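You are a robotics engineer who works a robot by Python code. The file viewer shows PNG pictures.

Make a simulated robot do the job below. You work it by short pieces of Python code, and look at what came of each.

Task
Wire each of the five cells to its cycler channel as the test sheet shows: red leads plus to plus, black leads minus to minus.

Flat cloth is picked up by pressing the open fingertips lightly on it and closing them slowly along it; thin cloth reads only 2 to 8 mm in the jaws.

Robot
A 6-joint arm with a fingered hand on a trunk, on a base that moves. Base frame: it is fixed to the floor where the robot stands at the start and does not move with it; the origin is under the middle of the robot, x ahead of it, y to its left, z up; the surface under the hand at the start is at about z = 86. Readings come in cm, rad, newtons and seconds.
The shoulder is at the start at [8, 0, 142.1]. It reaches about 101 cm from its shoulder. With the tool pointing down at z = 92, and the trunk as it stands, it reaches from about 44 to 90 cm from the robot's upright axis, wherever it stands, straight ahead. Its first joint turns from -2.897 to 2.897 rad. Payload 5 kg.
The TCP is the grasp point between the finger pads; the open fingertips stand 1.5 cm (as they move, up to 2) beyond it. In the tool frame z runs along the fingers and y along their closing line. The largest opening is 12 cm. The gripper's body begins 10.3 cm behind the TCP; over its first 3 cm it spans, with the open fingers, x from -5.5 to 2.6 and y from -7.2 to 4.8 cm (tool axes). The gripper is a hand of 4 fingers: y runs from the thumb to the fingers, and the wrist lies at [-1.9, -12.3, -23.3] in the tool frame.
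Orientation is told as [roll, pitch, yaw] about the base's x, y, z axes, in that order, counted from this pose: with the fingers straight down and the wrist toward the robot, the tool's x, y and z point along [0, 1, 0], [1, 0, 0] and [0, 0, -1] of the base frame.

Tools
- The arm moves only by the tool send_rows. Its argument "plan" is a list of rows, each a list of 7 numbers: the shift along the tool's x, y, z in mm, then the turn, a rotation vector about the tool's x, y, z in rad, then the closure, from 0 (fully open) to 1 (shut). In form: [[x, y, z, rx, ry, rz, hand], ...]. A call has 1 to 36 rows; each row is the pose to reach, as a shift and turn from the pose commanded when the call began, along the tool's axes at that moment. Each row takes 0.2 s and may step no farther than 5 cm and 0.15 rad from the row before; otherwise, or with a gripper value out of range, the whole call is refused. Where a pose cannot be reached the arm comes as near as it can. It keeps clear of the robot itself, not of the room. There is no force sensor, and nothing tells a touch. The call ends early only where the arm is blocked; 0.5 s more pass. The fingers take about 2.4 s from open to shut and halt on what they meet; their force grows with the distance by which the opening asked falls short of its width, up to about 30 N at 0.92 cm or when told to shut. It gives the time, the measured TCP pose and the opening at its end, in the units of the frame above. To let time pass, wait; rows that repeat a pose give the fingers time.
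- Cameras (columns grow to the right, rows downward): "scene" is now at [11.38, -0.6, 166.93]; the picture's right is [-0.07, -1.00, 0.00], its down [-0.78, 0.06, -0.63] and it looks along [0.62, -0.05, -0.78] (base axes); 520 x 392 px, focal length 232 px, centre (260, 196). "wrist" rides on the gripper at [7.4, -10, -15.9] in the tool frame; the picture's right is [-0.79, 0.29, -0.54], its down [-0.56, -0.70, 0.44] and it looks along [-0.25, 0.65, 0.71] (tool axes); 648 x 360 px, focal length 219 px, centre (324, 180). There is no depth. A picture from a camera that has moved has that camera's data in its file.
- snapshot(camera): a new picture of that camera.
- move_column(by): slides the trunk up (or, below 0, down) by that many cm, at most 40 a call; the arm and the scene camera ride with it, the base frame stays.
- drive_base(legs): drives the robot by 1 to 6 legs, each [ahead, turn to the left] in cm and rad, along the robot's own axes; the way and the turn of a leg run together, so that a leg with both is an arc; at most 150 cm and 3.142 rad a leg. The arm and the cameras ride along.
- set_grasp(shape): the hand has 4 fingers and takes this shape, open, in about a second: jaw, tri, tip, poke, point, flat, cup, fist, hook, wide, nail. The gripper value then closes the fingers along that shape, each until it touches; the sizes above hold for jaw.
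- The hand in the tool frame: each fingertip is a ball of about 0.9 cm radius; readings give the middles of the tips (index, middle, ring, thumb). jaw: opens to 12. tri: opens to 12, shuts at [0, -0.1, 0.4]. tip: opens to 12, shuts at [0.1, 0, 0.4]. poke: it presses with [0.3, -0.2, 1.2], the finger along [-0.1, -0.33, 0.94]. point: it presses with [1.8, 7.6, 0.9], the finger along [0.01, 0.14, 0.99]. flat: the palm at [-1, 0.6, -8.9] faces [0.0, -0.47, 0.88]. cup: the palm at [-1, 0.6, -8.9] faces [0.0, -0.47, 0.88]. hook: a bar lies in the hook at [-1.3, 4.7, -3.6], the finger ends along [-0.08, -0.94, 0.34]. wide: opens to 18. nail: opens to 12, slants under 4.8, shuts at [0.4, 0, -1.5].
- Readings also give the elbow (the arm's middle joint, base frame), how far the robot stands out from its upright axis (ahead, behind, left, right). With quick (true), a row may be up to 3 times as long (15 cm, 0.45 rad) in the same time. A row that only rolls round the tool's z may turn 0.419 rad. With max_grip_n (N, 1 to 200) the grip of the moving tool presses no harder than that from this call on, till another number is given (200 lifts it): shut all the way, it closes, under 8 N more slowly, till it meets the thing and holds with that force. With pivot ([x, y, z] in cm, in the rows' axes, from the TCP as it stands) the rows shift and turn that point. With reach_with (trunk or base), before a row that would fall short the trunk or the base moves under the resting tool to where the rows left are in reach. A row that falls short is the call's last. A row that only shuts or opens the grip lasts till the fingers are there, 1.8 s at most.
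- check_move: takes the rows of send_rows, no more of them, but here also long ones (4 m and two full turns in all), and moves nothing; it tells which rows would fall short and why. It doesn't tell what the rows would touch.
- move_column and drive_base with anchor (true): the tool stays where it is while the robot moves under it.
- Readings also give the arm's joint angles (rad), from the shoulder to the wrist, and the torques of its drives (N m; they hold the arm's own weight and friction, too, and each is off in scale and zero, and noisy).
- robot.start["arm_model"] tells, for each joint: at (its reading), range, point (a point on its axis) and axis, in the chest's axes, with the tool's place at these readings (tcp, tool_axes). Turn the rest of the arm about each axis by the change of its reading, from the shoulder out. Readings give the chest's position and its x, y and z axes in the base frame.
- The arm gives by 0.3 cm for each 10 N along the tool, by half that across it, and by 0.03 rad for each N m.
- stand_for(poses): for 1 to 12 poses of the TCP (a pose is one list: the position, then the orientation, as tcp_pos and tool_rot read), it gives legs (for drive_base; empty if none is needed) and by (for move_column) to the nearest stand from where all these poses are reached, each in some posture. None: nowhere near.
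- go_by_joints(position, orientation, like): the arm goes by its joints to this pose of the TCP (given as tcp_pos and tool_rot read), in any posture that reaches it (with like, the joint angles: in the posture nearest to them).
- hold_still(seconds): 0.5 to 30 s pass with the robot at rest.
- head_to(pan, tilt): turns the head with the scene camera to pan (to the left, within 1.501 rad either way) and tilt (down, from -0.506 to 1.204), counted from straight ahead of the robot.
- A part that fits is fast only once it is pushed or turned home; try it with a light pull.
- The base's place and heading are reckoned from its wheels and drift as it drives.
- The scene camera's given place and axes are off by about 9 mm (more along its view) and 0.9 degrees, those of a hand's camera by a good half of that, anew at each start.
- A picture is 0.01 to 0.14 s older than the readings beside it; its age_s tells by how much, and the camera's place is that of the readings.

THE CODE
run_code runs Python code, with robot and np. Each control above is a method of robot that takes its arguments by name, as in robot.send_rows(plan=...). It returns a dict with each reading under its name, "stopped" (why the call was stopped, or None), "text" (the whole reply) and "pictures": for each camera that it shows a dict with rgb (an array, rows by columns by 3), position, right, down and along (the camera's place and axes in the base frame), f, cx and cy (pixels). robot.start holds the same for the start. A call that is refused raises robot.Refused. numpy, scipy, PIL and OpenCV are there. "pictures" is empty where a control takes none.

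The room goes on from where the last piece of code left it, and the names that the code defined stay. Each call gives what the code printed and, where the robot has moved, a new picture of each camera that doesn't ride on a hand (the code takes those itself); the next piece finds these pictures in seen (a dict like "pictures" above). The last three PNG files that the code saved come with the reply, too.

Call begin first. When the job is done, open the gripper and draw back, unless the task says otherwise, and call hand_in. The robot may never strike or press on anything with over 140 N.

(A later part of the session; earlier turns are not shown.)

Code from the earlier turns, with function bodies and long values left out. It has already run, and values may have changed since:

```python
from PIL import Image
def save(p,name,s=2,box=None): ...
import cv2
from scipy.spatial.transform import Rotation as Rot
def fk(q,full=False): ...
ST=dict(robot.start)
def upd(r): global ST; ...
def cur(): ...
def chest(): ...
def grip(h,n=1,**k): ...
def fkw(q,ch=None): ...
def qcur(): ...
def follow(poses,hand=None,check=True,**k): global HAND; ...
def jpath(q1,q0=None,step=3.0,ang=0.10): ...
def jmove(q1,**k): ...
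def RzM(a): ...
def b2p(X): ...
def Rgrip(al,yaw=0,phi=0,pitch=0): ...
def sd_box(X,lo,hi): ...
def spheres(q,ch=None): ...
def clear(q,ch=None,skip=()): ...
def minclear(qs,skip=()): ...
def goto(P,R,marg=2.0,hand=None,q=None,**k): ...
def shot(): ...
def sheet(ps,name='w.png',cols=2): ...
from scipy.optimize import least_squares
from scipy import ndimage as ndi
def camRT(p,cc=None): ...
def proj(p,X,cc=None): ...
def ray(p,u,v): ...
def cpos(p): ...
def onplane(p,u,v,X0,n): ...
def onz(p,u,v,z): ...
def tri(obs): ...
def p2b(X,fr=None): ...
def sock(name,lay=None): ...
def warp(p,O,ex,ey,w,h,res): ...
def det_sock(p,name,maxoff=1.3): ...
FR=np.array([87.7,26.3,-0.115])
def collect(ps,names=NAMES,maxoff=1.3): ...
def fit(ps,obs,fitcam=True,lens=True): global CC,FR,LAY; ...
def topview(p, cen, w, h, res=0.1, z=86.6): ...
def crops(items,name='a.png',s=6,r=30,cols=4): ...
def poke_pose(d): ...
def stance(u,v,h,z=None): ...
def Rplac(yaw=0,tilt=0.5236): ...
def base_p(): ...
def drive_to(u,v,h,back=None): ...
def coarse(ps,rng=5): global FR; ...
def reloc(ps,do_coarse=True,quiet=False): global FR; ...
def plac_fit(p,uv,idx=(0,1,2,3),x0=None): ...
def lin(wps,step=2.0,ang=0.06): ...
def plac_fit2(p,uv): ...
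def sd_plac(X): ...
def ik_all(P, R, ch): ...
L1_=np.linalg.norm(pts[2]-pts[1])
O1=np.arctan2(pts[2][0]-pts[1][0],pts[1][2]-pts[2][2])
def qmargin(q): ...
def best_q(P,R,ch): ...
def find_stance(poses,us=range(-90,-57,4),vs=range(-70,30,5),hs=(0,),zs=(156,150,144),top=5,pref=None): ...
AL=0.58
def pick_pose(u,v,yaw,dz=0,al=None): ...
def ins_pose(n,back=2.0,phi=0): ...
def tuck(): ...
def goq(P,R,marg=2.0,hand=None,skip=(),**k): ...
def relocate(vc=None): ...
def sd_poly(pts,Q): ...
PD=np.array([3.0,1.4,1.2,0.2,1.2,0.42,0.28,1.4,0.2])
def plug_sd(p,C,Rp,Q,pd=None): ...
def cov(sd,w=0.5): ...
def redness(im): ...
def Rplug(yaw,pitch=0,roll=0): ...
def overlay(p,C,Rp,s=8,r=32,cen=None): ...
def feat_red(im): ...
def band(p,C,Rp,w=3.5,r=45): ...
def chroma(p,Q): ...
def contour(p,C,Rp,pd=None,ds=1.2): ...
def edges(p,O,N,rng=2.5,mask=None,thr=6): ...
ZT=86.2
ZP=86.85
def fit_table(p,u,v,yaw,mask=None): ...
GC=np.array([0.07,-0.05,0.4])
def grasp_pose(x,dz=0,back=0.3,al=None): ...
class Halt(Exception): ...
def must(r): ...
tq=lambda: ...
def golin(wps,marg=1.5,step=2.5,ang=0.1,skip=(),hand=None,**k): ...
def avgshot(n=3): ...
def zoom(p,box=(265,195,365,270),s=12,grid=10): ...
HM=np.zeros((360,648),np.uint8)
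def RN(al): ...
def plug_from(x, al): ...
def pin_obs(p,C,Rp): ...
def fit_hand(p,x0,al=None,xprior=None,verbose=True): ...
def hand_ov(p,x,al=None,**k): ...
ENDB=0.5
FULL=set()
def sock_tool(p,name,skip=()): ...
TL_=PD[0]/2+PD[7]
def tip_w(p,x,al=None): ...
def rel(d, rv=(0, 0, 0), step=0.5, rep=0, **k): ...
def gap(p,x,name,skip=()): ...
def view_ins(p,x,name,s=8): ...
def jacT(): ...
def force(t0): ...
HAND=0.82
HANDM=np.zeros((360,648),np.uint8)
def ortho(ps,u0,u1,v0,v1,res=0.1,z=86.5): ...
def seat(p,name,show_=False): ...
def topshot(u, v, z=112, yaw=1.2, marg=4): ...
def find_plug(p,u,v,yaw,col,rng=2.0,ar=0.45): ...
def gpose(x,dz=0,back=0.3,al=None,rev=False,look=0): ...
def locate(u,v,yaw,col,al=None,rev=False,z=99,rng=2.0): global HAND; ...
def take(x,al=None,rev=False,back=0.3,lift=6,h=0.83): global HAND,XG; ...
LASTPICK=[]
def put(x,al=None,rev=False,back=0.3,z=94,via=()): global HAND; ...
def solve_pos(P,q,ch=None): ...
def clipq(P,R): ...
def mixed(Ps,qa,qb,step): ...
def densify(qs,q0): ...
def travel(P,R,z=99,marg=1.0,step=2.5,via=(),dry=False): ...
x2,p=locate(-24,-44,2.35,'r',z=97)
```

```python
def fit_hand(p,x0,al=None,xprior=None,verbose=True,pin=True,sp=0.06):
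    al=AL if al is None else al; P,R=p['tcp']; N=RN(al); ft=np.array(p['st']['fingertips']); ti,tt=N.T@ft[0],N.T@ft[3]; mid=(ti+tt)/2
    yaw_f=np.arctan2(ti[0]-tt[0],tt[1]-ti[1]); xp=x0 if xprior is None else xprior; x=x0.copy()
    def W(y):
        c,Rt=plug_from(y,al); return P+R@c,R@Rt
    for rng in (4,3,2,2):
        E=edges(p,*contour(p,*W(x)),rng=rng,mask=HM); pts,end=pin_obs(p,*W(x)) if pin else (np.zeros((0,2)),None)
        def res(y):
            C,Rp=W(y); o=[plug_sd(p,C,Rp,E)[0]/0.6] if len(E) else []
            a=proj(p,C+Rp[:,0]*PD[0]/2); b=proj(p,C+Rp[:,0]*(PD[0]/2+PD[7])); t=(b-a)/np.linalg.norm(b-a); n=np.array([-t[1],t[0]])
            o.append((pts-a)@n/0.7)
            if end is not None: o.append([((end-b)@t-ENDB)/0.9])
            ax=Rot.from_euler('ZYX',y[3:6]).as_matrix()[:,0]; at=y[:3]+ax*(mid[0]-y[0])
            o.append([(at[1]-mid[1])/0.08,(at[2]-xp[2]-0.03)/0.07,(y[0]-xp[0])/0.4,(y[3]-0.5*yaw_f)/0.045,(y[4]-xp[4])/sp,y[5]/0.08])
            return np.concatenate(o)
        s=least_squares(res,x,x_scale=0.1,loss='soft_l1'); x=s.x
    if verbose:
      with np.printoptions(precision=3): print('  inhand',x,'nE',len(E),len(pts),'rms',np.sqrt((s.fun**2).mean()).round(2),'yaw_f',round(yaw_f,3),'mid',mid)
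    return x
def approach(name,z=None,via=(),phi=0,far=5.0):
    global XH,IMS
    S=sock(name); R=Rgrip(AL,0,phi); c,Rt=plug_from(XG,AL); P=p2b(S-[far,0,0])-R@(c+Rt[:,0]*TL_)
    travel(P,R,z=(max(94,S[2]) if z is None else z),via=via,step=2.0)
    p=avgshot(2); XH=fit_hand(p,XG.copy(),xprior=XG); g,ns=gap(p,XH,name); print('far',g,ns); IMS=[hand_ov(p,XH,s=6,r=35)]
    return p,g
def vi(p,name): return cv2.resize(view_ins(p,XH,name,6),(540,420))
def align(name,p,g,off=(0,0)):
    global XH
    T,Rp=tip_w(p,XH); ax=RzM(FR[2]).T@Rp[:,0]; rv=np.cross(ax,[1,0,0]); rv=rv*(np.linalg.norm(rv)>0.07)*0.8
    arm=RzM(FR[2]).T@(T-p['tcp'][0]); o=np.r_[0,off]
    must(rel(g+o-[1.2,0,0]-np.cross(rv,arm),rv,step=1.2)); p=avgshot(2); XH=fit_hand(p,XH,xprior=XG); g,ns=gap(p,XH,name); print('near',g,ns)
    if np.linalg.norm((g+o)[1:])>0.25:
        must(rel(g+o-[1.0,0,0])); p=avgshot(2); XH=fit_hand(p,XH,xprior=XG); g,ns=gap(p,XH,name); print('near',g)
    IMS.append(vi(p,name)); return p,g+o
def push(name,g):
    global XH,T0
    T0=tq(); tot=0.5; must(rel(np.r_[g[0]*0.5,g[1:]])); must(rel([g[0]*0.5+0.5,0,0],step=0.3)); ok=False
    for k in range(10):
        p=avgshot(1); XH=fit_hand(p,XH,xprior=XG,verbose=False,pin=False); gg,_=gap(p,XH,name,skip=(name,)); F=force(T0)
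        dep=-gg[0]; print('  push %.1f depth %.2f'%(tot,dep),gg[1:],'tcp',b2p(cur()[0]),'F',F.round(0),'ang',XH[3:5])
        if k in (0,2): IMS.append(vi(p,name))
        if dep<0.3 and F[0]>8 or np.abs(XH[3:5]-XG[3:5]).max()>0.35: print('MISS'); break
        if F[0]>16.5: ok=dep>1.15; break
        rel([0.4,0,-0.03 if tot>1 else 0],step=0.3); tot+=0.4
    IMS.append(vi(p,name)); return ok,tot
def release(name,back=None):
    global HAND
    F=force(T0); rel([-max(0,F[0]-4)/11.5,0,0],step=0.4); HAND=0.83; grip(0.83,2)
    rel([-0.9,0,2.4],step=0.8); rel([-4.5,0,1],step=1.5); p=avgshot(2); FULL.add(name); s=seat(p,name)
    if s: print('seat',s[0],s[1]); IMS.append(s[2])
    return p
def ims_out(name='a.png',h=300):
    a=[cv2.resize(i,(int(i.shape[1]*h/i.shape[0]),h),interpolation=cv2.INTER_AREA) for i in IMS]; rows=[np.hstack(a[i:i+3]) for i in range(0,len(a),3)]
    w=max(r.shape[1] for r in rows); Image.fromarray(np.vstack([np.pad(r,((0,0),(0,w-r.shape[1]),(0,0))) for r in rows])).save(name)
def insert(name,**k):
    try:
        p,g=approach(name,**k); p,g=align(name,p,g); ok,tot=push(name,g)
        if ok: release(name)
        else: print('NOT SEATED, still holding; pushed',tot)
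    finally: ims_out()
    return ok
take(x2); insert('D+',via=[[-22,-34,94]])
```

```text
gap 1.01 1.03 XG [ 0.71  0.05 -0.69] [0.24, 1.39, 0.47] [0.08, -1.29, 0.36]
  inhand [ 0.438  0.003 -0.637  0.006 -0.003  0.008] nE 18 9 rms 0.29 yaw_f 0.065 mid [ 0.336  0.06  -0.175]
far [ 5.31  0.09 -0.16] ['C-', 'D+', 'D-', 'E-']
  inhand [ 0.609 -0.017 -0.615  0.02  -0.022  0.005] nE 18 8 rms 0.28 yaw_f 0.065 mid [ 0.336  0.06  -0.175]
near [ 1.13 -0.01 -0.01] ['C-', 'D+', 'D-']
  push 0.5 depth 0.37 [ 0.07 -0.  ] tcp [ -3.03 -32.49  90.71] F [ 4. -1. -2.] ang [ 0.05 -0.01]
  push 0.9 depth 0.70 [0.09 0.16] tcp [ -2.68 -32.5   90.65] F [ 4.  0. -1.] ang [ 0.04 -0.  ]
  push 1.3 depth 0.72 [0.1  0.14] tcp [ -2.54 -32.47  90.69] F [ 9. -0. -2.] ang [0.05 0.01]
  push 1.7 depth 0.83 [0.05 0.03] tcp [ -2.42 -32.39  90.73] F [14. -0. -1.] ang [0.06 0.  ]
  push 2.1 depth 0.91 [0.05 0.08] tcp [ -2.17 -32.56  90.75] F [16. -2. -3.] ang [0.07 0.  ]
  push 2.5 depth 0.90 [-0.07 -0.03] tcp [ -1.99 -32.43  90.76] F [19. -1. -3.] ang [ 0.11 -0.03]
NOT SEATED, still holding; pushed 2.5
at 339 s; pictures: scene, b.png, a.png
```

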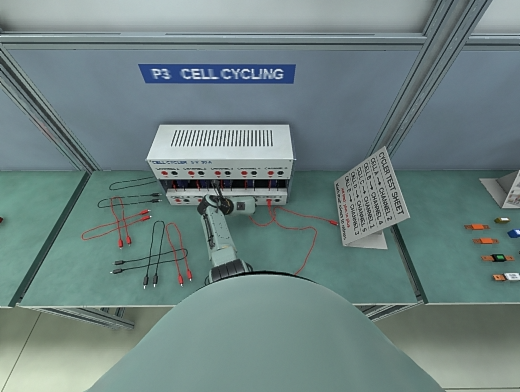

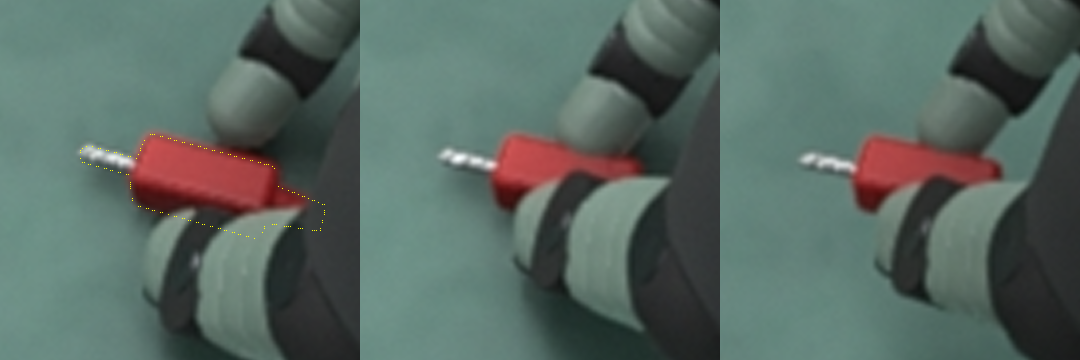

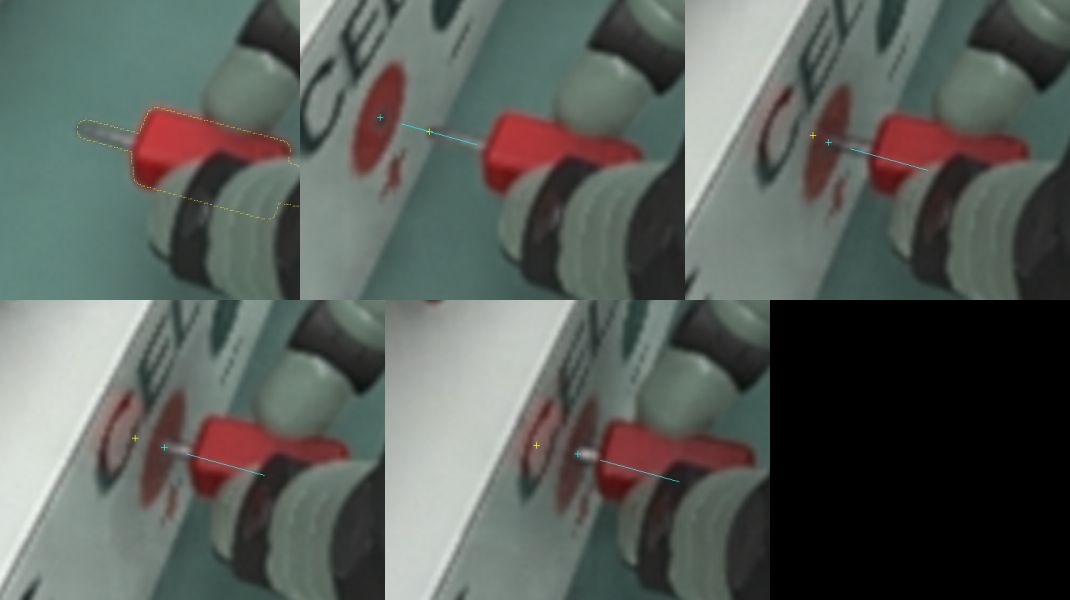

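```python
IMS=[]
def probe(name,d,rv=(0,0,0)):
    global XH
    rel(d,rv,step=0.3); p=avgshot(1); XH=fit_hand(p,XH,xprior=XG,verbose=False,pin=False); gg,_=gap(p,XH,name,skip=(name,)); F=force(T0)
    print(d,'depth %.2f'%-gg[0],gg[1:],'tcp',b2p(cur()[0]),'F',F.round(0),'x',XH,ST['fingertips'][0],ST['fingertips'][3]); IMS.append(vi(p,name)); return -gg[0],F
for d in ([0,0.3,0],[0,0.1,-0.2],[0.3,0,0]):
    dep,F=probe('D+',d)
    if dep>1.2: break
ims_out()
```

```text
[0, 0.3, 0] depth 0.93 [0.   0.12] tcp [ -1.91 -32.39  90.74] F [21.  2. -7.] x [ 0.04 -0.38 -0.62  0.1  -0.02  0.01] [0.28, 1.36, 0.46] [-0.32, -1.21, 0.2]
[0, 0.1, -0.2] depth 0.92 [-0.02  0.07] tcp [ -1.9  -32.37  90.73] F [21.  3. -8.] x [ 0.02 -0.39 -0.6   0.11 -0.04  0.01] [0.33, 1.35, 0.41] [-0.35, -1.1, 0.16]
[0.3, 0, 0] depth 0.89 [-0.2  -0.14] tcp [ -1.8 -32.2  90.8] F [23.  2. -9.] x [-0.14 -0.4  -0.63  0.12 -0.03  0.01] [0.33, 1.35, 0.41] [-0.45, -1.07, 0.23]
at 343 s; pictures: scene, a.png
```

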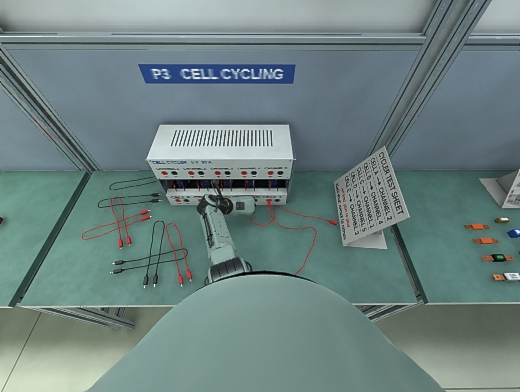

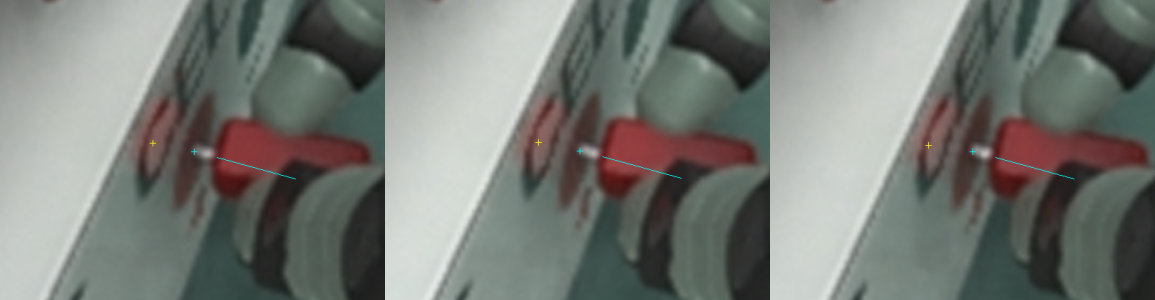

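```python
IMS=[]
probe('D+',[-1.0,-0.3,0.2]); probe('D+',[-0.7,-0.1,0])
HAND=0.83; grip(0.83,2); p=avgshot(2); IMS.append(vi(p,'D+')); print('open tcp',b2p(cur()[0]),force(T0))
rel([-0.5,0,2.0],step=0.8); rel([-3,0,0],step=1.5); p=avgshot(2)
def seat(p,name,u0=0):
    S,_=sock_tool(p,name,skip=(name,)); x=np.zeros(6); x[0]=u0
    def W(y): return S+RzM(FR[2])@(y[:3]+[-PD[0]/2-0.03,0,0]),Rplug(y[3],y[4],y[5])
    for rng in (5,4,3,2):
        O,N=contour(p,*W(x)); a=proj(p,S); keep=np.linalg.norm(O-a,axis=1)>0.8*np.linalg.norm(proj(p,W(x)[0])-a)
        E=edges(p,O[keep],N[keep],rng=rng,mask=HANDM)
        if len(E)<6: return None
        x=least_squares(lambda y:np.r_[plug_sd(p,*W(y),E)[0]/0.4,y/[1.5,.06,.05,.05,.04,.2]],x,x_scale=0.1,loss='soft_l1').x
    return x,len(E),overlay(p,*W(x),s=6,r=35)
s=seat(p,'D+',-0.5); print(s[0],s[1]); IMS.append(s[2]); ims_out(h=380)
```

```text
[-1.0, -0.3, 0.2] depth 0.91 [-0.1  -0.07] tcp [ -1.97 -32.22  90.77] F [ 8. -0. -5.] x [-0.03 -0.21 -0.65  0.1  -0.03  0.01] [0.33, 1.35, 0.41] [-0.26, -1.07, 0.17]
[-0.7, -0.1, 0] depth 0.90 [-0.1  -0.11] tcp [ -1.9  -32.26  90.83] F [-3. -1. -3.] x [-0.03 -0.16 -0.64  0.08 -0.02  0.01] [0.24, 1.39, 0.44] [-0.3, -1.28, 0.18]
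open tcp [ -2.47 -32.35  90.61] [ 0.88 -0.87 -0.92]
[-0.49 -0.05  0.01  0.02  0.   -0.  ] 33
at 350 s; pictures: scene, a.png
```

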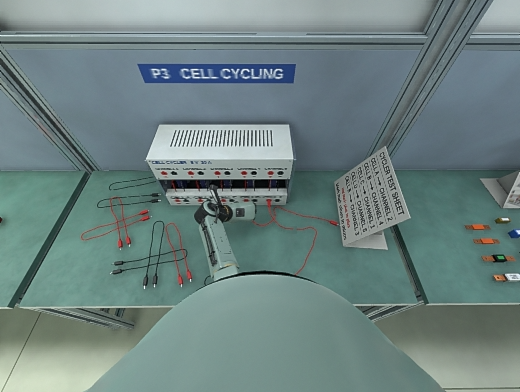

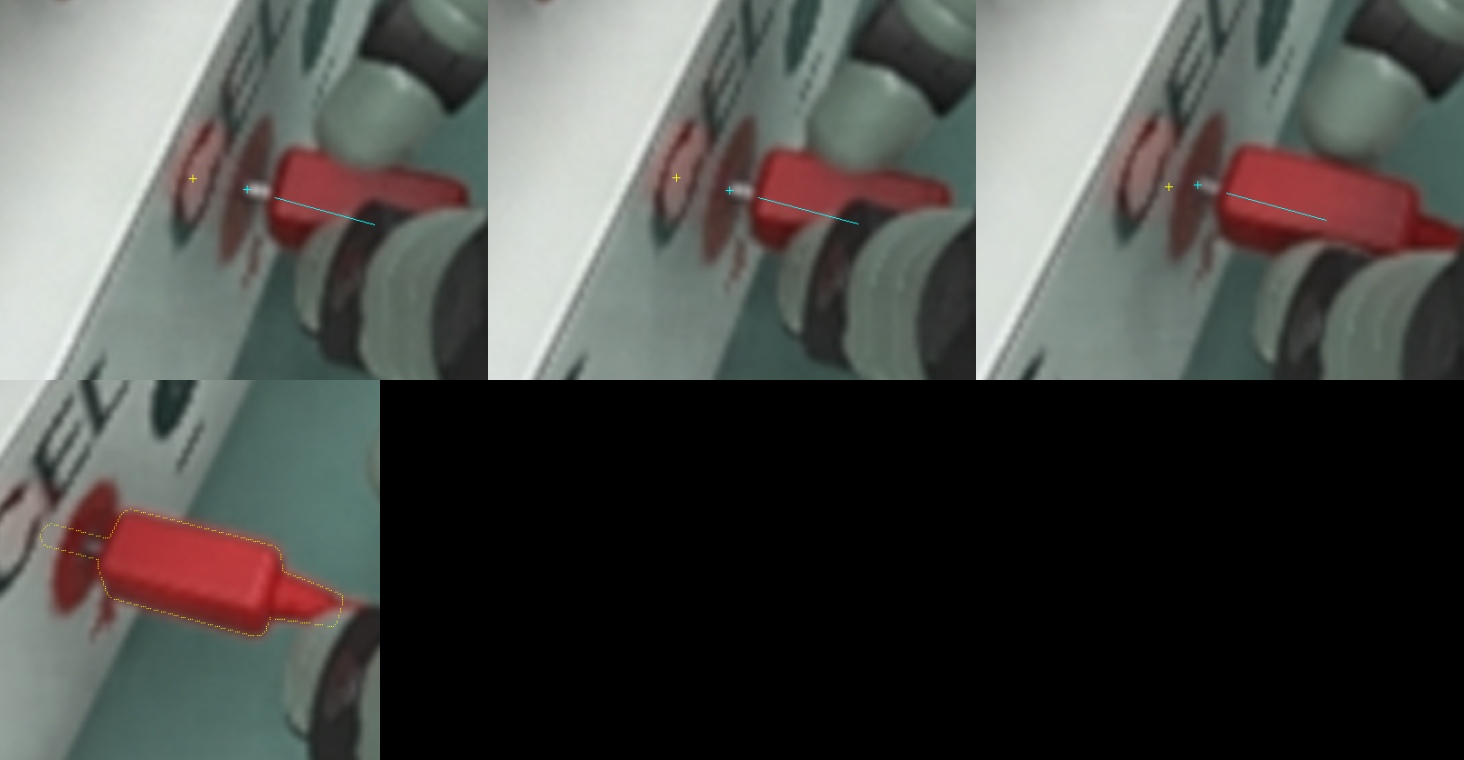

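```python
def regrip(name,uo,yaw=-0.08,back=0.5,force_n=30):
    global HAND,XG,XH,T0
    p=avgshot(1); S,_=sock_tool(p,name,skip=(name,)); R=Rgrip(AL,yaw); G=S+RzM(FR[2])@[uo-PD[0]/2-back,0,-0.03]; P=G-R@GC
    HAND=0.83; must(follow(lin([(P+[0,0,2.2],R),(P,R)],step=0.7),check=False)); p=avgshot(1); S,_=sock_tool(p,name,skip=(name,))
    G=S+RzM(FR[2])@[uo-PD[0]/2-back,0,-0.03]; e=RzM(FR[2]).T@(G-R@GC-p['tcp'][0]); print('regrip err',e)
    if np.linalg.norm(e[1:])>0.12: rel(e); p=avgshot(1); S,_=sock_tool(p,name,skip=(name,))
    T0=tq(); P,Rr=p['tcp']; XG=np.r_[RN(AL).T@Rr.T@(S+RzM(FR[2])@[uo-PD[0]/2,0,0]-P),-yaw,0,0]; XH=XG.copy()
    HAND=1.0; grip(1.0,3,max_grip_n=force_n)
IMS=[]; regrip('D+',-0.49)
for d in ([0,0,0],[0.5,0,0],[0.4,0,0],[0.4,0,0],[0.4,0,0],[0.3,0,0]):
    dep,F=probe('D+',d)
    if F[0]>17: break
ims_out()
```

```text
regrip err [-0.04 -0.07 -0.06]
[0, 0, 0] depth 0.88 [ 0.07 -0.11] tcp [ -2.6  -32.35  90.5 ] F [ 2. -2. -2.] x [ 0.7  -0.01 -0.24  0.06 -0.01  0.02] [0.13, 1.19, 0.4] [-0.05, -1.28, 0.31]
[0.5, 0, 0] depth 0.89 [ 0.06 -0.07] tcp [ -2.59 -32.31  90.49] F [10. -2. -2.] x [ 0.55 -0.07 -0.26  0.07  0.   -0.  ] [0.17, 1.31, 0.39] [-0.13, -1.25, 0.22]
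[0.4, 0, 0] depth 0.94 [0.15 0.1 ] tcp [ -2.66 -32.51  90.4 ] F [14. -0.  0.] x [ 0.73  0.04 -0.27  0.09 -0.    0.01] [0.17, 1.31, 0.39] [-0.25, -1.31, 0.26]
[0.4, 0, 0] depth 1.57 [-0.11 -0.01] tcp [ -2.15 -32.44  90.51] F [18. -2. -3.] x [ 0.86  0.1  -0.27  0.15 -0.    0.12] [0.17, 1.31, 0.39] [-0.39, -1.26, 0.2]
at 360 s; pictures: scene, a.png
```

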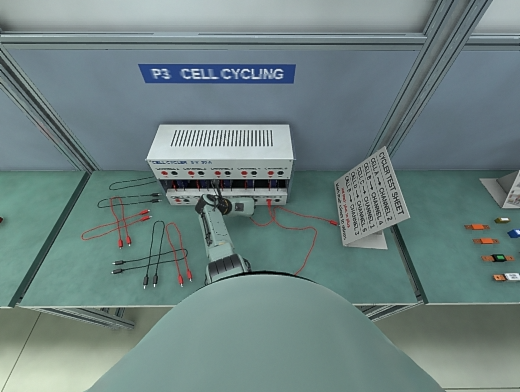

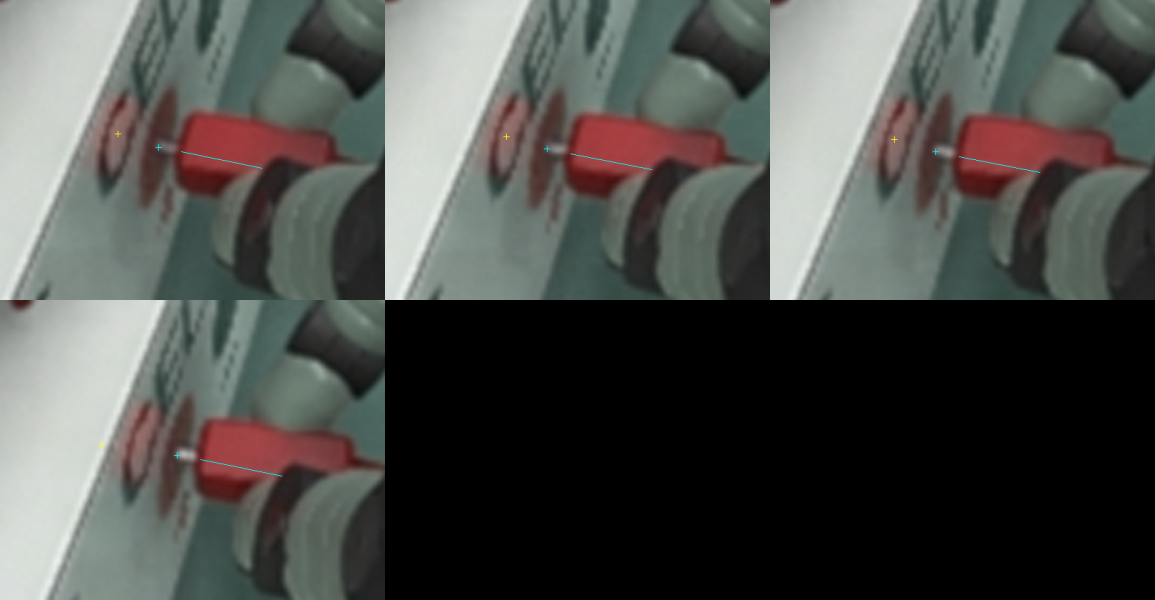

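```python
IMS=[]; XH=np.array([0.5,0,-0.27,0.12,0,0]); XG[0]=0.4
for d,rv in (([0,0.25,0],[0,0,-0.03]),([0,0.25,0],[0,0,-0.03]),([0,0,-0.25],[0,0,0]),([0,0,0.5],[0,0,0])):
    dep,F=probe('D+',d,rv)
    if F[0]<14: break
ims_out(h=380)
```

```text
[0, 0.25, 0] depth 0.91 [-0.03 -0.1 ] tcp [ -2.23 -32.4   90.58] F [15.  2. -2.] x [ 0.25  0.1  -0.33  0.15  0.01 -0.01] [0.24, 1.28, 0.49] [-0.41, -1.18, 0.21]
[0, 0.25, 0] depth 1.59 [-0.05 -0.09] tcp [ -1.92 -32.24  90.47] F [10.  4. -3.] x [ 0.6  -0.   -0.28  0.13 -0.03 -0.01] [0.24, 1.28, 0.49] [-0.41, -1.18, 0.21]
at 362 s; pictures: scene, a.png
```

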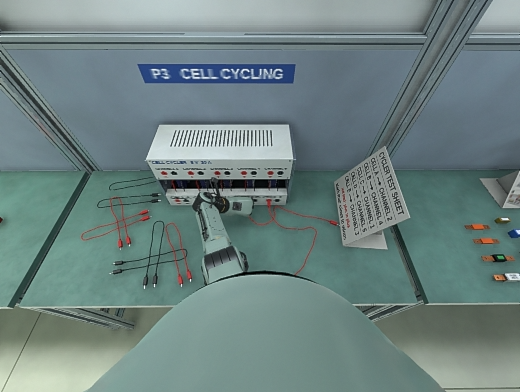

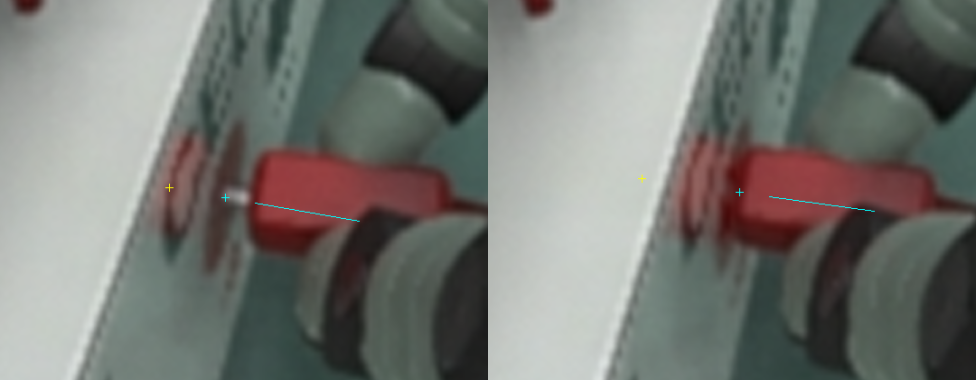

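```python
IMS=[]; probe('D+',[0.45,-0.1,0]); rel([0,-0.2,0]); p=release('D+'); ims_out(h=380); save(p,'w.png',1.5)
```

```text
[0.45, -0.1, 0] depth 1.46 [-0.13 -0.09] tcp [ -1.8  -32.2   90.52] F [16.  3. -2.] x [ 0.34 -0.01 -0.29  0.14 -0.02  0.02] [0.24, 1.28, 0.49] [-0.41, -1.18, 0.21]
seat [-0.09  0.02 -0.01 -0.   -0.   -0.07] 35
at 369 s; pictures: scene, a.png, w.png
```

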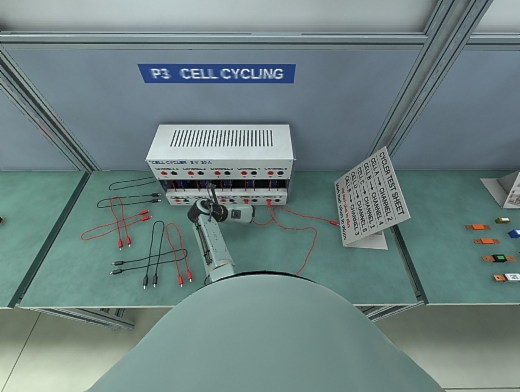

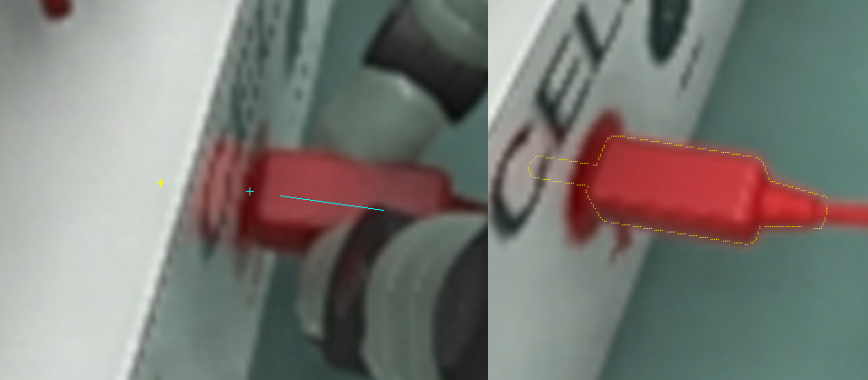

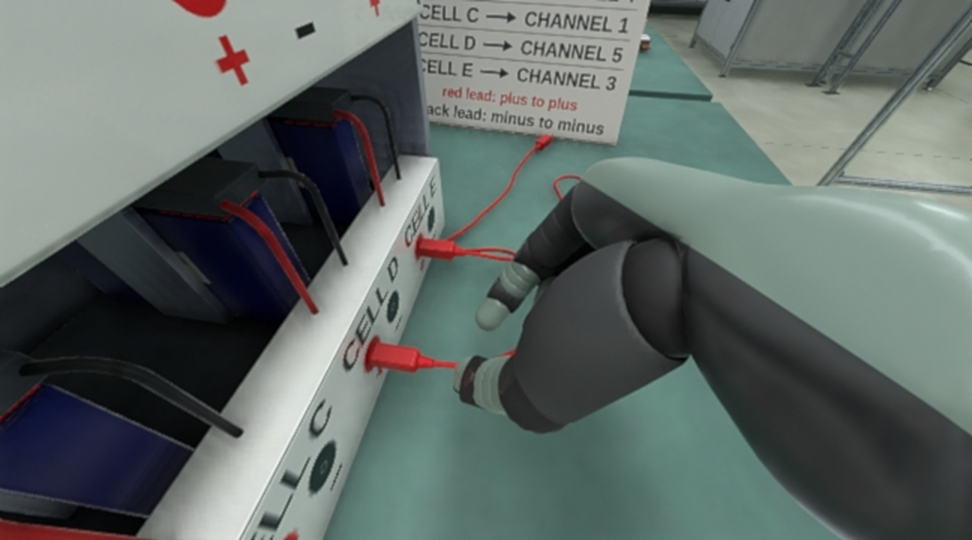

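```python
def topshot(u,v,z=110,yaw=None,marg=3):
    b=base_p(); yaw=np.arctan2(v-b[1],u-b[0]-8)+1.45 if yaw is None else yaw
    travel(p2b([u,v,z]),Rgrip(0.15,yaw,0.25),z=z,marg=marg,step=3.5); return shot()
rel([-4,0,6],step=2.5)
M=[topshot(-16,-62),topshot(-30,-50,106),topshot(-18,-35),topshot(-28,-15,108),topshot(-22,3,108)]
Image.fromarray(ortho(M,-48,22,-90,45,0.1)).save('a.png')
```

```text
at 386 s; pictures: scene, a.png
```

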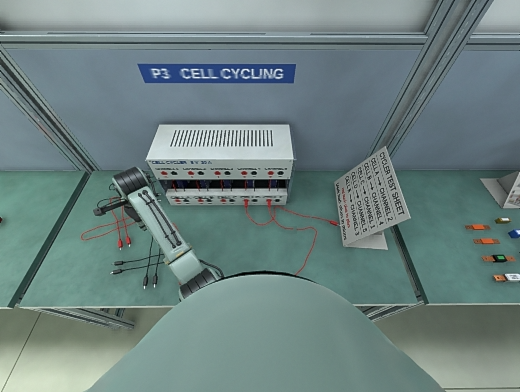

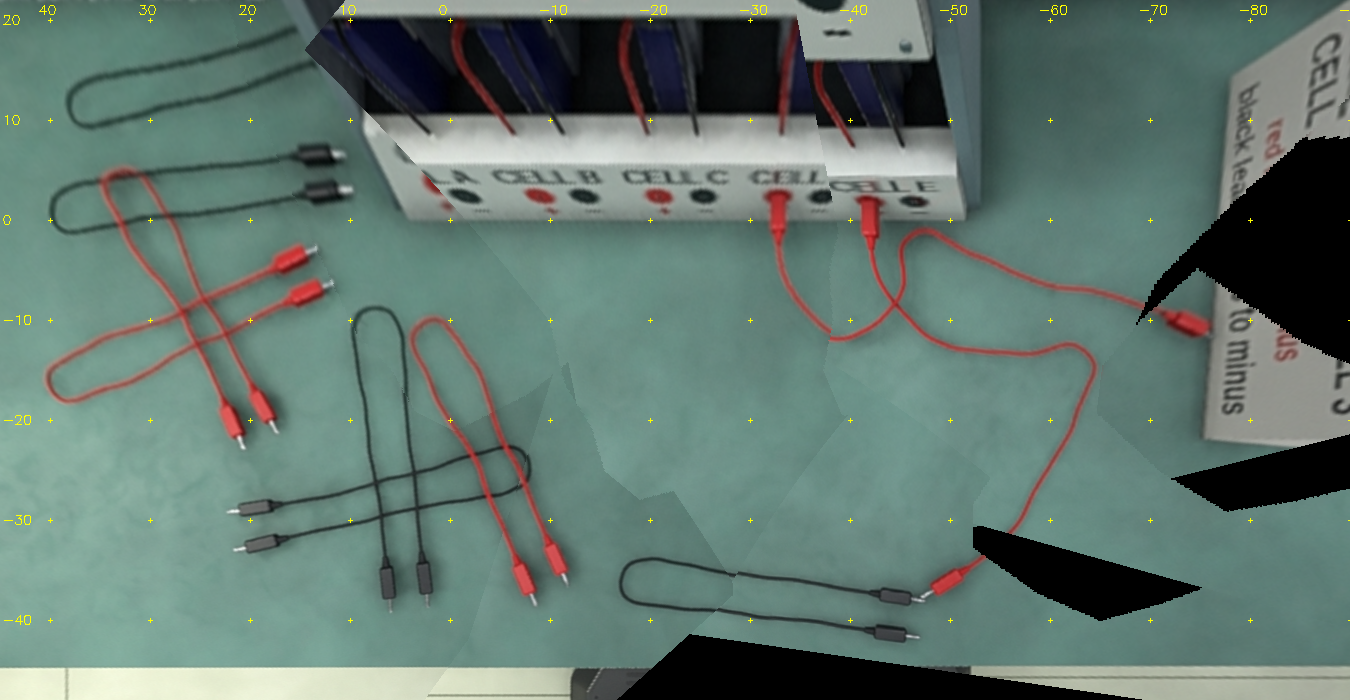

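```python
def pk(x,al=None,rev=False): return [gpose(x,0,0.3,al,rev),gpose(x,4.5,0,al,rev,look=5.5)]
def ik_(n): return [ins_pose(n),ins_pose(n,9)]
def fs(poses,**k):
    out=find_stance(poses,top=0,**k)
    for a in out[:4]: print(a[:5],[q[[0,1,3,4,5,6]].round(1).tolist() for q in a[5][::2]])
    if not out: print('none')
print('K1,E-'); fs(pk([-41.3,-44,-1.65])+pk([-30,-40,-1.5])+ik_('E-'))
print('K2,D-'); fs(pk([-35.7,2.6,3.2])+ik_('D-'))
print('R3,C+'); fs(pk([-33.8,-10.7,3.6])+ik_('C+'))
print('K3,C-'); fs(pk([-28.7,19.4,1.72])+ik_('C-'))
```

```text
K1,E-
(np.float64(1.07), -58, 10, 0, 150) [[1.1, 0.2, 1.3, -0.8, -1.5, 2.4], [0.8, 0.2, 1.3, -0.8, -1.6, 2.5], [0.9, 0.5, 1.0, -0.0, -0.6, 0.9]]
(np.float64(0.94), -62, 10, 0, 150) [[1.0, 0.3, 1.3, -0.8, -1.6, 2.5], [0.8, 0.3, 1.2, -0.8, -1.6, 2.5], [0.9, 0.6, 0.8, -0.1, -0.6, 1.0]]
(np.float64(0.92), -58, 15, 0, 144) [[1.1, 0.3, 1.4, -0.8, -1.6, 2.3], [0.9, 0.3, 1.4, -0.8, -1.6, 2.3], [1.0, 0.6, 1.0, 0.0, -0.7, 0.8]]
(np.float64(0.88), -58, 0, 0, 156) [[0.9, 0.0, 1.4, -0.8, -1.5, 2.6], [0.7, 0.1, 1.3, -0.8, -1.6, 2.7], [0.8, 0.3, 1.1, -0.2, -0.6, 1.1]]
K2,D-
(np.float64(1.72), -66, -35, 0, 156) [[-0.6, 0.3, 1.1, 0.8, -1.5, -1.0], [-0.3, 0.1, 1.3, -0.8, -1.2, 2.2]]
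(np.float64(1.66), -66, -45, 0, 150) [[-0.8, 0.4, 1.0, 0.8, -1.4, -0.8], [-0.5, 0.2, 1.4, -0.8, -1.5, 2.3]]
(np.float64(1.62), -70, -40, 0, 150) [[-0.6, 0.4, 1.1, 0.8, -1.5, -0.9], [-0.3, 0.3, 1.3, -0.8, -1.4, 2.2]]
(np.float64(1.58), -62, -45, 0, 150) [[-0.8, 0.3, 1.2, 0.8, -1.4, -0.7], [-0.5, 0.1, 1.5, -0.8, -1.5, 2.3]]
R3,C+
(np.float64(1.06), -62, -45, 0, 156) [[-0.7, 0.4, 0.9, 0.7, -1.7, -1.2], [-0.8, 0.4, 0.9, -0.8, -1.5, 2.7]]
(np.float64(0.99), -66, -50, 0, 150) [[-0.7, 0.5, 0.9, 0.8, -1.7, -1.2], [-0.8, 0.6, 0.8, -0.8, -1.6, 2.6]]
(np.float64(0.99), -58, -45, 0, 156) [[-0.7, 0.3, 1.1, 0.8, -1.7, -1.2], [-0.8, 0.3, 1.1, -0.8, -1.6, 2.7]]
(np.float64(0.93), -62, -55, 0, 150) [[-0.8, 0.5, 0.9, 0.8, -1.6, -1.1], [-0.9, 0.6, 0.8, -0.8, -1.6, 2.7]]
K3,C-
(np.float64(2.15), -78, -25, 0, 144) [[-0.7, 0.1, 1.6, 0.1, -0.9, 0.8], [-0.2, 0.4, 1.2, -0.8, -1.3, 2.0]]
(np.float64(2.07), -78, -30, 0, 144) [[-0.8, 0.2, 1.5, -0.0, -0.9, 0.9], [-0.3, 0.5, 1.2, -0.8, -1.4, 2.1]]
(np.float64(1.9), -82, -15, 0, 144) [[-0.5, 0.0, 1.7, 0.3, -1.0, 0.4], [-0.0, 0.5, 1.1, -0.7, -1.2, 1.9]]
(np.float64(1.89), -74, -30, 0, 144) [[-0.9, 0.1, 1.6, -0.1, -0.9, 0.9], [-0.3, 0.4, 1.4, -0.8, -1.4, 2.1]]
at 386 s; pictures: none, as the robot has not moved
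```

```python
def tuck():
    qn=np.array([0.0,0.35,0,2.15,0,-1.5,0.6]); P,R=fkw(qn)
    return travel(P,R,z=min(P[2],118),marg=1.0,step=4)
def set_trunk(z):
    d=z-ST['chest position'][2]
    if abs(d)>0.5: must(upd(robot.move_column(by=float(d))))
def relocate(vc=None):
    vc=np.clip(base_p()[1],-38,-5) if vc is None else vc; ps=[]
    for P,al,yaw in [([-20,vc-6,114],0.75,0.9),([-19,vc,110],0.7,0.4)]:
        try: travel(p2b(P),Rgrip(al,yaw),z=110,marg=3,step=4); ps.append(shot())
        except Halt as e: print('skip view',e)
    if not reloc(ps): raise Halt('lost')
def station(u,v,h=0,z=156):
    set_trunk(156); tuck(); drive_to(u,v,h); relocate(); set_trunk(z); print('base',base_p())
station(-59,8,0,151)
x1,p=locate(-41.3,-44,-1.65,'k',z=100); Image.fromarray(overlay(p,p2b([x1[0],x1[1],ZP]),Rplug(x1[2]),s=5,r=60)).save('a.png')
```

```text
[[0, 1.2795323936904817], [48.06755917669307, 0], [0, -1.2629981953052654]] None [-59.46   7.58   0.01]
CHECK: would fall short: row 9, 10, 11, 12, 13, 14, 15, 16, 17, 18 (row 9: the arm would meet the robot's body; short by 0.4 cm and 0.035 rad; no clear posture reaches the last pose from here; it does with the base 10.0 cm ahead and 0.0 to the left; it does with the tool turned by [0.384, 0.122, 0.332] rad
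skip view move failed
coarse 8.7 [-0.34  0.03  0.01]
reloc n 11 rms 0.04 dFR [-0.528, 0.188, 0.008]
base [-58.85   7.94   0.  ]
plug [-41.45 -43.81  -1.7 ] score 1.36 edges 50 0.22
at 415 s; pictures: scene, a.png
```

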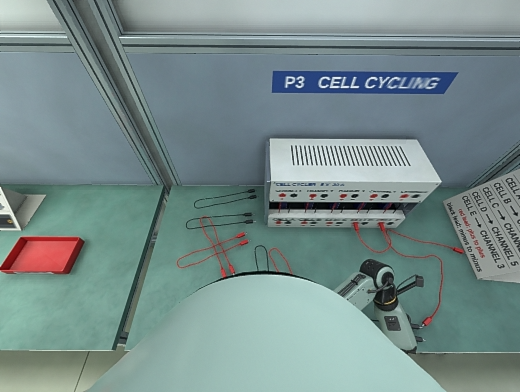

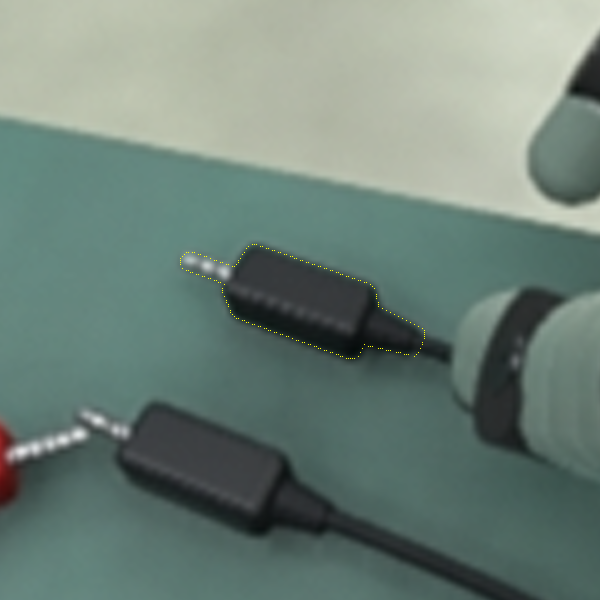

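```python
def take(x,al=None,rev=False,back=0.3,lift=6,h=0.83):
    global HAND,XG
    HAND=h; g=lambda dz:gpose(x,dz,back,al,rev)
    golin([g(3.2),g(1.2)],marg=0,step=1.5); 
    must(follow(lin([g(-0.05)],step=0.5),check=False)); p1=shot()
    HAND=1.0; grip(1.0,3,max_grip_n=30); p2=shot(); g1=ST['finger_gap']
    P8,R8=p1['tcp']; XG=np.r_[RN(AL).T@R8.T@(p2b([x[0],x[1],ZP])-P8),0,0,0]
    must(follow(lin([g(min(1.5,lift))],step=0.5)+[g(d) for d in np.arange(3,lift+.1,1.5)],check=False)); p3=shot()
    print('gap',g1,ST['finger_gap'],'XG',XG[:3],ST['fingertips'][0],ST['fingertips'][3])
    C=p2b([x[0],x[1],ZP]); LASTPICK[:]=[overlay(p1,C,Rplug(x[2]),s=4,r=45,cen=(310,228))]+[zoom(p,(265,183,355,273),4,0) for p in (p2,p3)]
    sheet(LASTPICK,'b.png',3)
    if not 0.55<ST['finger_gap']<1.5: raise Halt('grip doubtful')
    return p3
take(x1,lift=0.3)
golin([gpose([-40.3,-43.3,-1.7],0.3),gpose([-36,-41,-1.6],0.3),gpose([-29,-38,-1.5],0.3)],marg=0,step=1.0)
golin([gpose([-28,-38,-1.5],5)],marg=0,step=1.2); p=shot(); save(p,'w.png',1.5); print(ST['finger_gap'])
```

```text
gap 1.19 1.2 XG [ 0.74  0.05 -0.74] [0.26, 1.28, 0.41] [-0.02, -1.44, 0.28]
1.17
at 427 s; pictures: scene, b.png, w.png
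```

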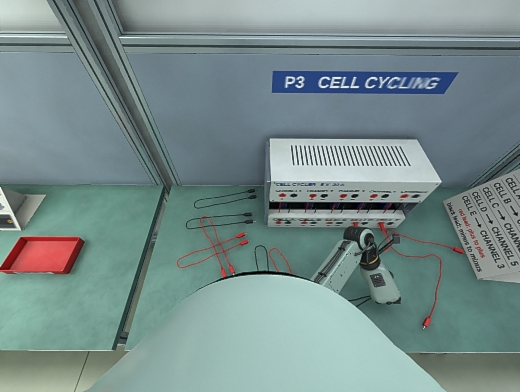

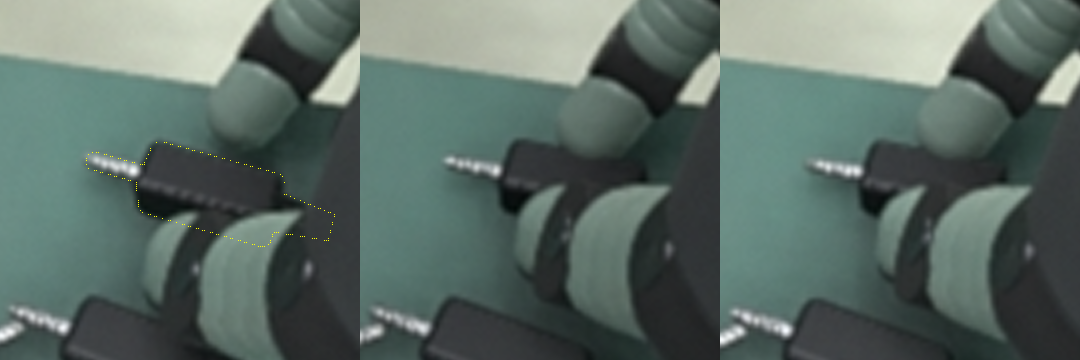

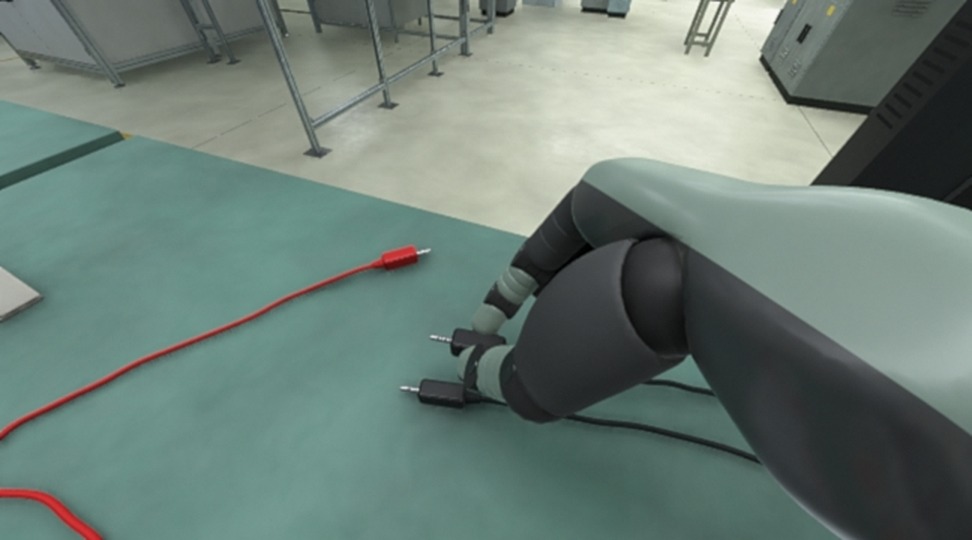

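```python
def track(p,name):
    # two starts for the fit: the plug came along, or it lagged
    global XH
    best=None
    for dx in (0,-0.3,0.3):
        x0=XH.copy(); x0[0]+=dx; x=fit_hand(p,x0,xprior=np.r_[XH[0],XG[1:]],verbose=False,pin=False)
        c,Rt=plug_from(x,AL); P,R=p['tcp']; C,Rp=P+R@c,R@Rt; O,N=contour(p,C,Rp); m=HM[np.round(O[:,1]).astype(int),np.round(O[:,0]).astype(int)]==0; O,N=O[m],N[m]
        g=p['rgb'][...,1].astype(np.float32); f=lambda X:ndi.map_coordinates(g,[X[:,1],X[:,0]],order=1)
        sc=np.clip(f(O+N*1.2)-f(O-N*1.2),-10,25).mean()-0.5*abs(dx)
        if best is None or sc>best[0]: best=(sc,x)
    XH=best[1]; gg,_=gap(p,XH,name,skip=(name,)); return gg
def step_(name,d,rv=(0,0,0),keep=False):
    r=rel(d,rv,step=0.3); p=avgshot(1); gg=track(p,name); F=force(T0); ft=ST['fingertips']
    print('  d',np.round(d,2).tolist(),'depth %.2f'%-gg[0],'tcp',b2p(cur()[0]),'F',F.round(0),'yp',XH[3:5],'fx',ft[0][0],ft[3][0],r['stopped'] or '')
    LASTP[0]=p
    if keep: IMS.append(vi(p,name))
    return -gg[0],F
LASTP=[None]
def drive_home(name,dep,F,fmax=15.5):
    global SIDE
    for k in range(9):
        if F[0]>fmax or (F[0]>12 and dep<1.1): break
        dep,F=step_(name,[0.4,0.09 if F[0]>3 and dep<1.1 else 0,-0.03],keep=False); SIDE+=0.09*(dep<1.1)
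        if dep<0.3 and F[0]>8 or abs(XH[4]-XG[4])>0.35: print('MISS'); return False
    if dep<1.15:
        IMS.append(vi(LASTP[0],name))
        for d,rv in (([0.1,0.25,0],[0,0,-0.03]),([0.15,0.2,0],[0,0,-0.02]),([0.15,0,-0.25],[0,0,0]),([0.1,0,0.45],[0,0,0]),([0.1,-0.4,-0.2],[0,0,0]),([0,-0.4,0],[0,0,0.03])):
            if F[0]>18: d=[0]+d[1:]
            dep,F=step_(name,d,rv); SIDE+=d[1]
            if dep>1.2: break
        for k in range(3):
            if dep<1.2 or F[0]>14.5: break
            dep,F=step_(name,[0.35,-0.1,0]); SIDE-=0.1
    IMS.append(vi(LASTP[0],name)); return True
def release(name):
    global HAND
    F=force(T0); rel([-max(0,F[0]-4)/11.5,-np.clip(F[1],-4,5)/16,0],step=0.4); HAND=0.83; grip(0.83,2)
    rel([-0.7,0,2.4],step=0.8); rel([-4.5,0,1],step=1.5); p=avgshot(2); LASTP[0]=p
    best=None
    for u0 in (-0.1,-0.5):
        s=seat(p,name,u0)
        if s and (best is None or s[1]>best[1]): best=s
    if best: print('SEAT',name,best[0],best[1]); IMS.append(best[2]); return best[0][0]
    IMS.append(zoom(p,(215,190,305,260),6,0)); return None
def insert(name,**k):
    global T0,SIDE
    try:
        p,g=approach(name,**k); p,g=align(name,p,g); T0=tq(); SIDE=0
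        must(rel(np.r_[g[0]*0.5,g[1:]])); dep,F=step_(name,[g[0]*0.5+0.5,0,0],keep=True)
        if not drive_home(name,dep,F): print('still holding'); return False
        u=release(name); FULL.add(name); return u
    finally: ims_out()
insert('E-',z=96,via=[[-20,-46,96]])
```

```text
inhand [ 0.645 -0.138 -0.642  0.087  0.01   0.019] nE 16 9 rms 0.57 yaw_f 0.145 mid [ 0.339  0.055 -0.226]
far [ 5.29 -0.08  0.02] ['E-']
  inhand [ 0.373 -0.079 -0.651  0.087  0.012  0.014] nE 17 4 rms 0.56 yaw_f 0.145 mid [ 0.339  0.055 -0.226]
near [ 1.22 -0.1  -0.04] ['E-']
  d [1.11, 0.0, 0.0] depth 0.30 tcp [ -2.94 -47.23  90.94] F [1. 1. 1.] yp [0.1  0.03] fx 0.27 0.09 
  d [0.4, 0.0, -0.03] depth 0.52 tcp [ -2.71 -47.17  90.94] F [-0.  3.  4.] yp [0.1  0.02] fx 0.09 -0.13 
  d [0.4, 0.0, -0.03] depth 0.54 tcp [ -2.39 -47.31  90.91] F [5. 2. 3.] yp [0.11 0.04] fx 0.09 -0.14 
  d [0.4, 0.09, -0.03] depth 0.86 tcp [ -2.35 -47.14  90.9 ] F [9. 4. 4.] yp [0.1  0.03] fx 0.09 -0.1 
  d [0.4, 0.09, -0.03] depth 1.55 tcp [ -1.92 -47.13  90.78] F [10.  3.  1.] yp [ 0.08 -0.  ] fx 0.09 -0.1 
  d [0.4, 0.0, -0.03] depth 1.47 tcp [ -1.74 -47.15  90.93] F [13.  4.  3.] yp [ 0.11 -0.  ] fx 0.09 -0.21 
  d [0.4, 0.0, -0.03] depth 1.44 tcp [ -1.49 -47.16  90.94] F [16.  2.  2.] yp [0.12 0.01] fx 0.09 -0.4 
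SEAT E- [-0.1   0.03 -0.01  0.01  0.01  0.07] 33
at 452 s; pictures: scene, a.png
```

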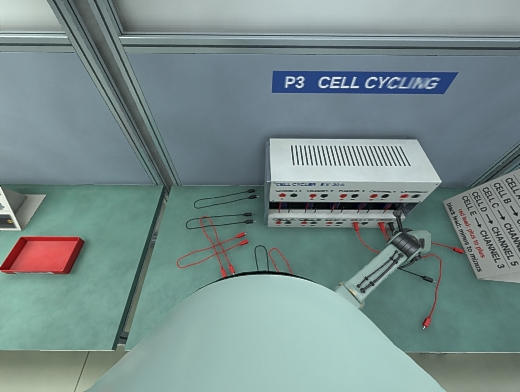

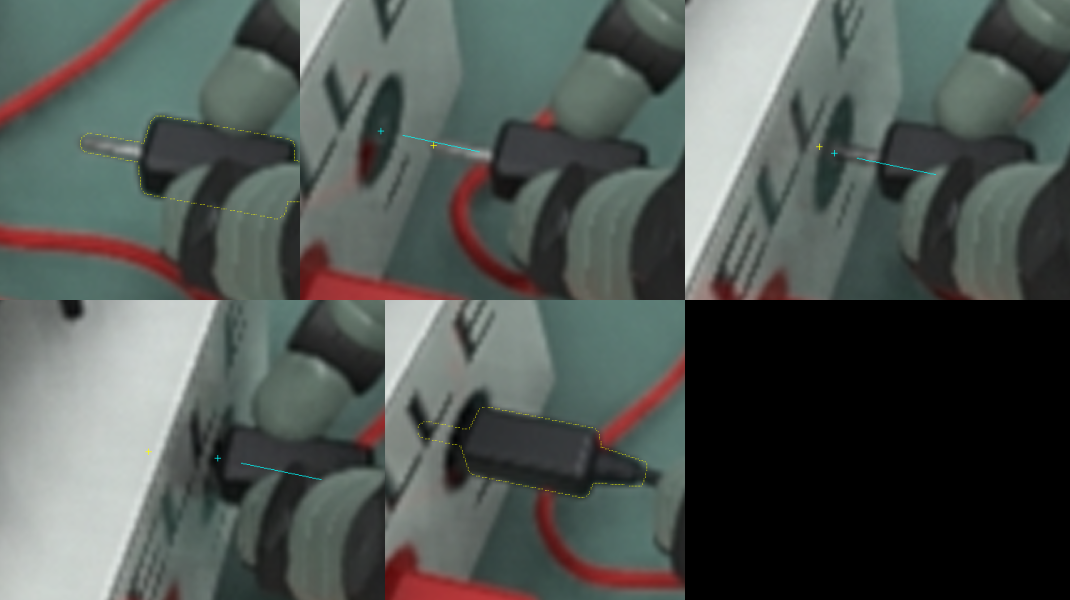

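```python
rel([-4,0,7],step=2.5)
station(-63,-42,0,156)
M=[topshot(-24,-8,100),topshot(-26,-28,104),topshot(-24,-52,106)]
Image.fromarray(ortho(M,-48,6,-80,30,0.085)).save('a.png'); Image.fromarray(ortho(M[:1],-40,-15,-15,15,0.04)).save('b.png')
```

```text
[[0, 1.4867924040857887], [-50.111702158502034, 0], [0, -1.4878238459400768]] None [-62.68 -41.82   0.  ]
CHECK: would fall short: row 7, 8 (row 7: the arm would meet the robot's body; short by 3.4 cm and 0.07 rad; no clear posture reaches the last pose from here; it does with the base -10.0 cm ahead and 0.0 to the left; it does with the tool turned by [0.14, 0.14, 0.175] rad about the base axes; with reach_wi
skip view move failed
CHECK: would fall short: row 14, 15, 16, 17 (row 14: the arm would meet the robot's body; short by 1.7 cm and 0.017 rad; no clear posture reaches the last pose from here; it does with the base 10.0 cm ahead and 0.0 to the left; it does with the tool turned by [-0.192, 0.14, -0.122] rad about the base axes;
skip view move failed
coarse 0.0 [ 0.69 -0.07 -0.03]
too few sockets 0
Traceback (most recent call last):
  File "code73", line 3, in <module>
    station(-63,-42,0,156)
    ~~~~~~~^^^^^^^^^^^^^^^
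  File "code70", line 15, in station
    set_trunk(156); tuck(); drive_to(u,v,h); relocate(); set_trunk(z); print('base',base_p())
                                             ~~~~~~~~^^
  File "code70", line 13, in relocate
    if not reloc(ps): raise Halt('lost')
                      ^^^^^^^^^^^^^^^^^^
Halt: lost
at 470 s; pictures: scene
```

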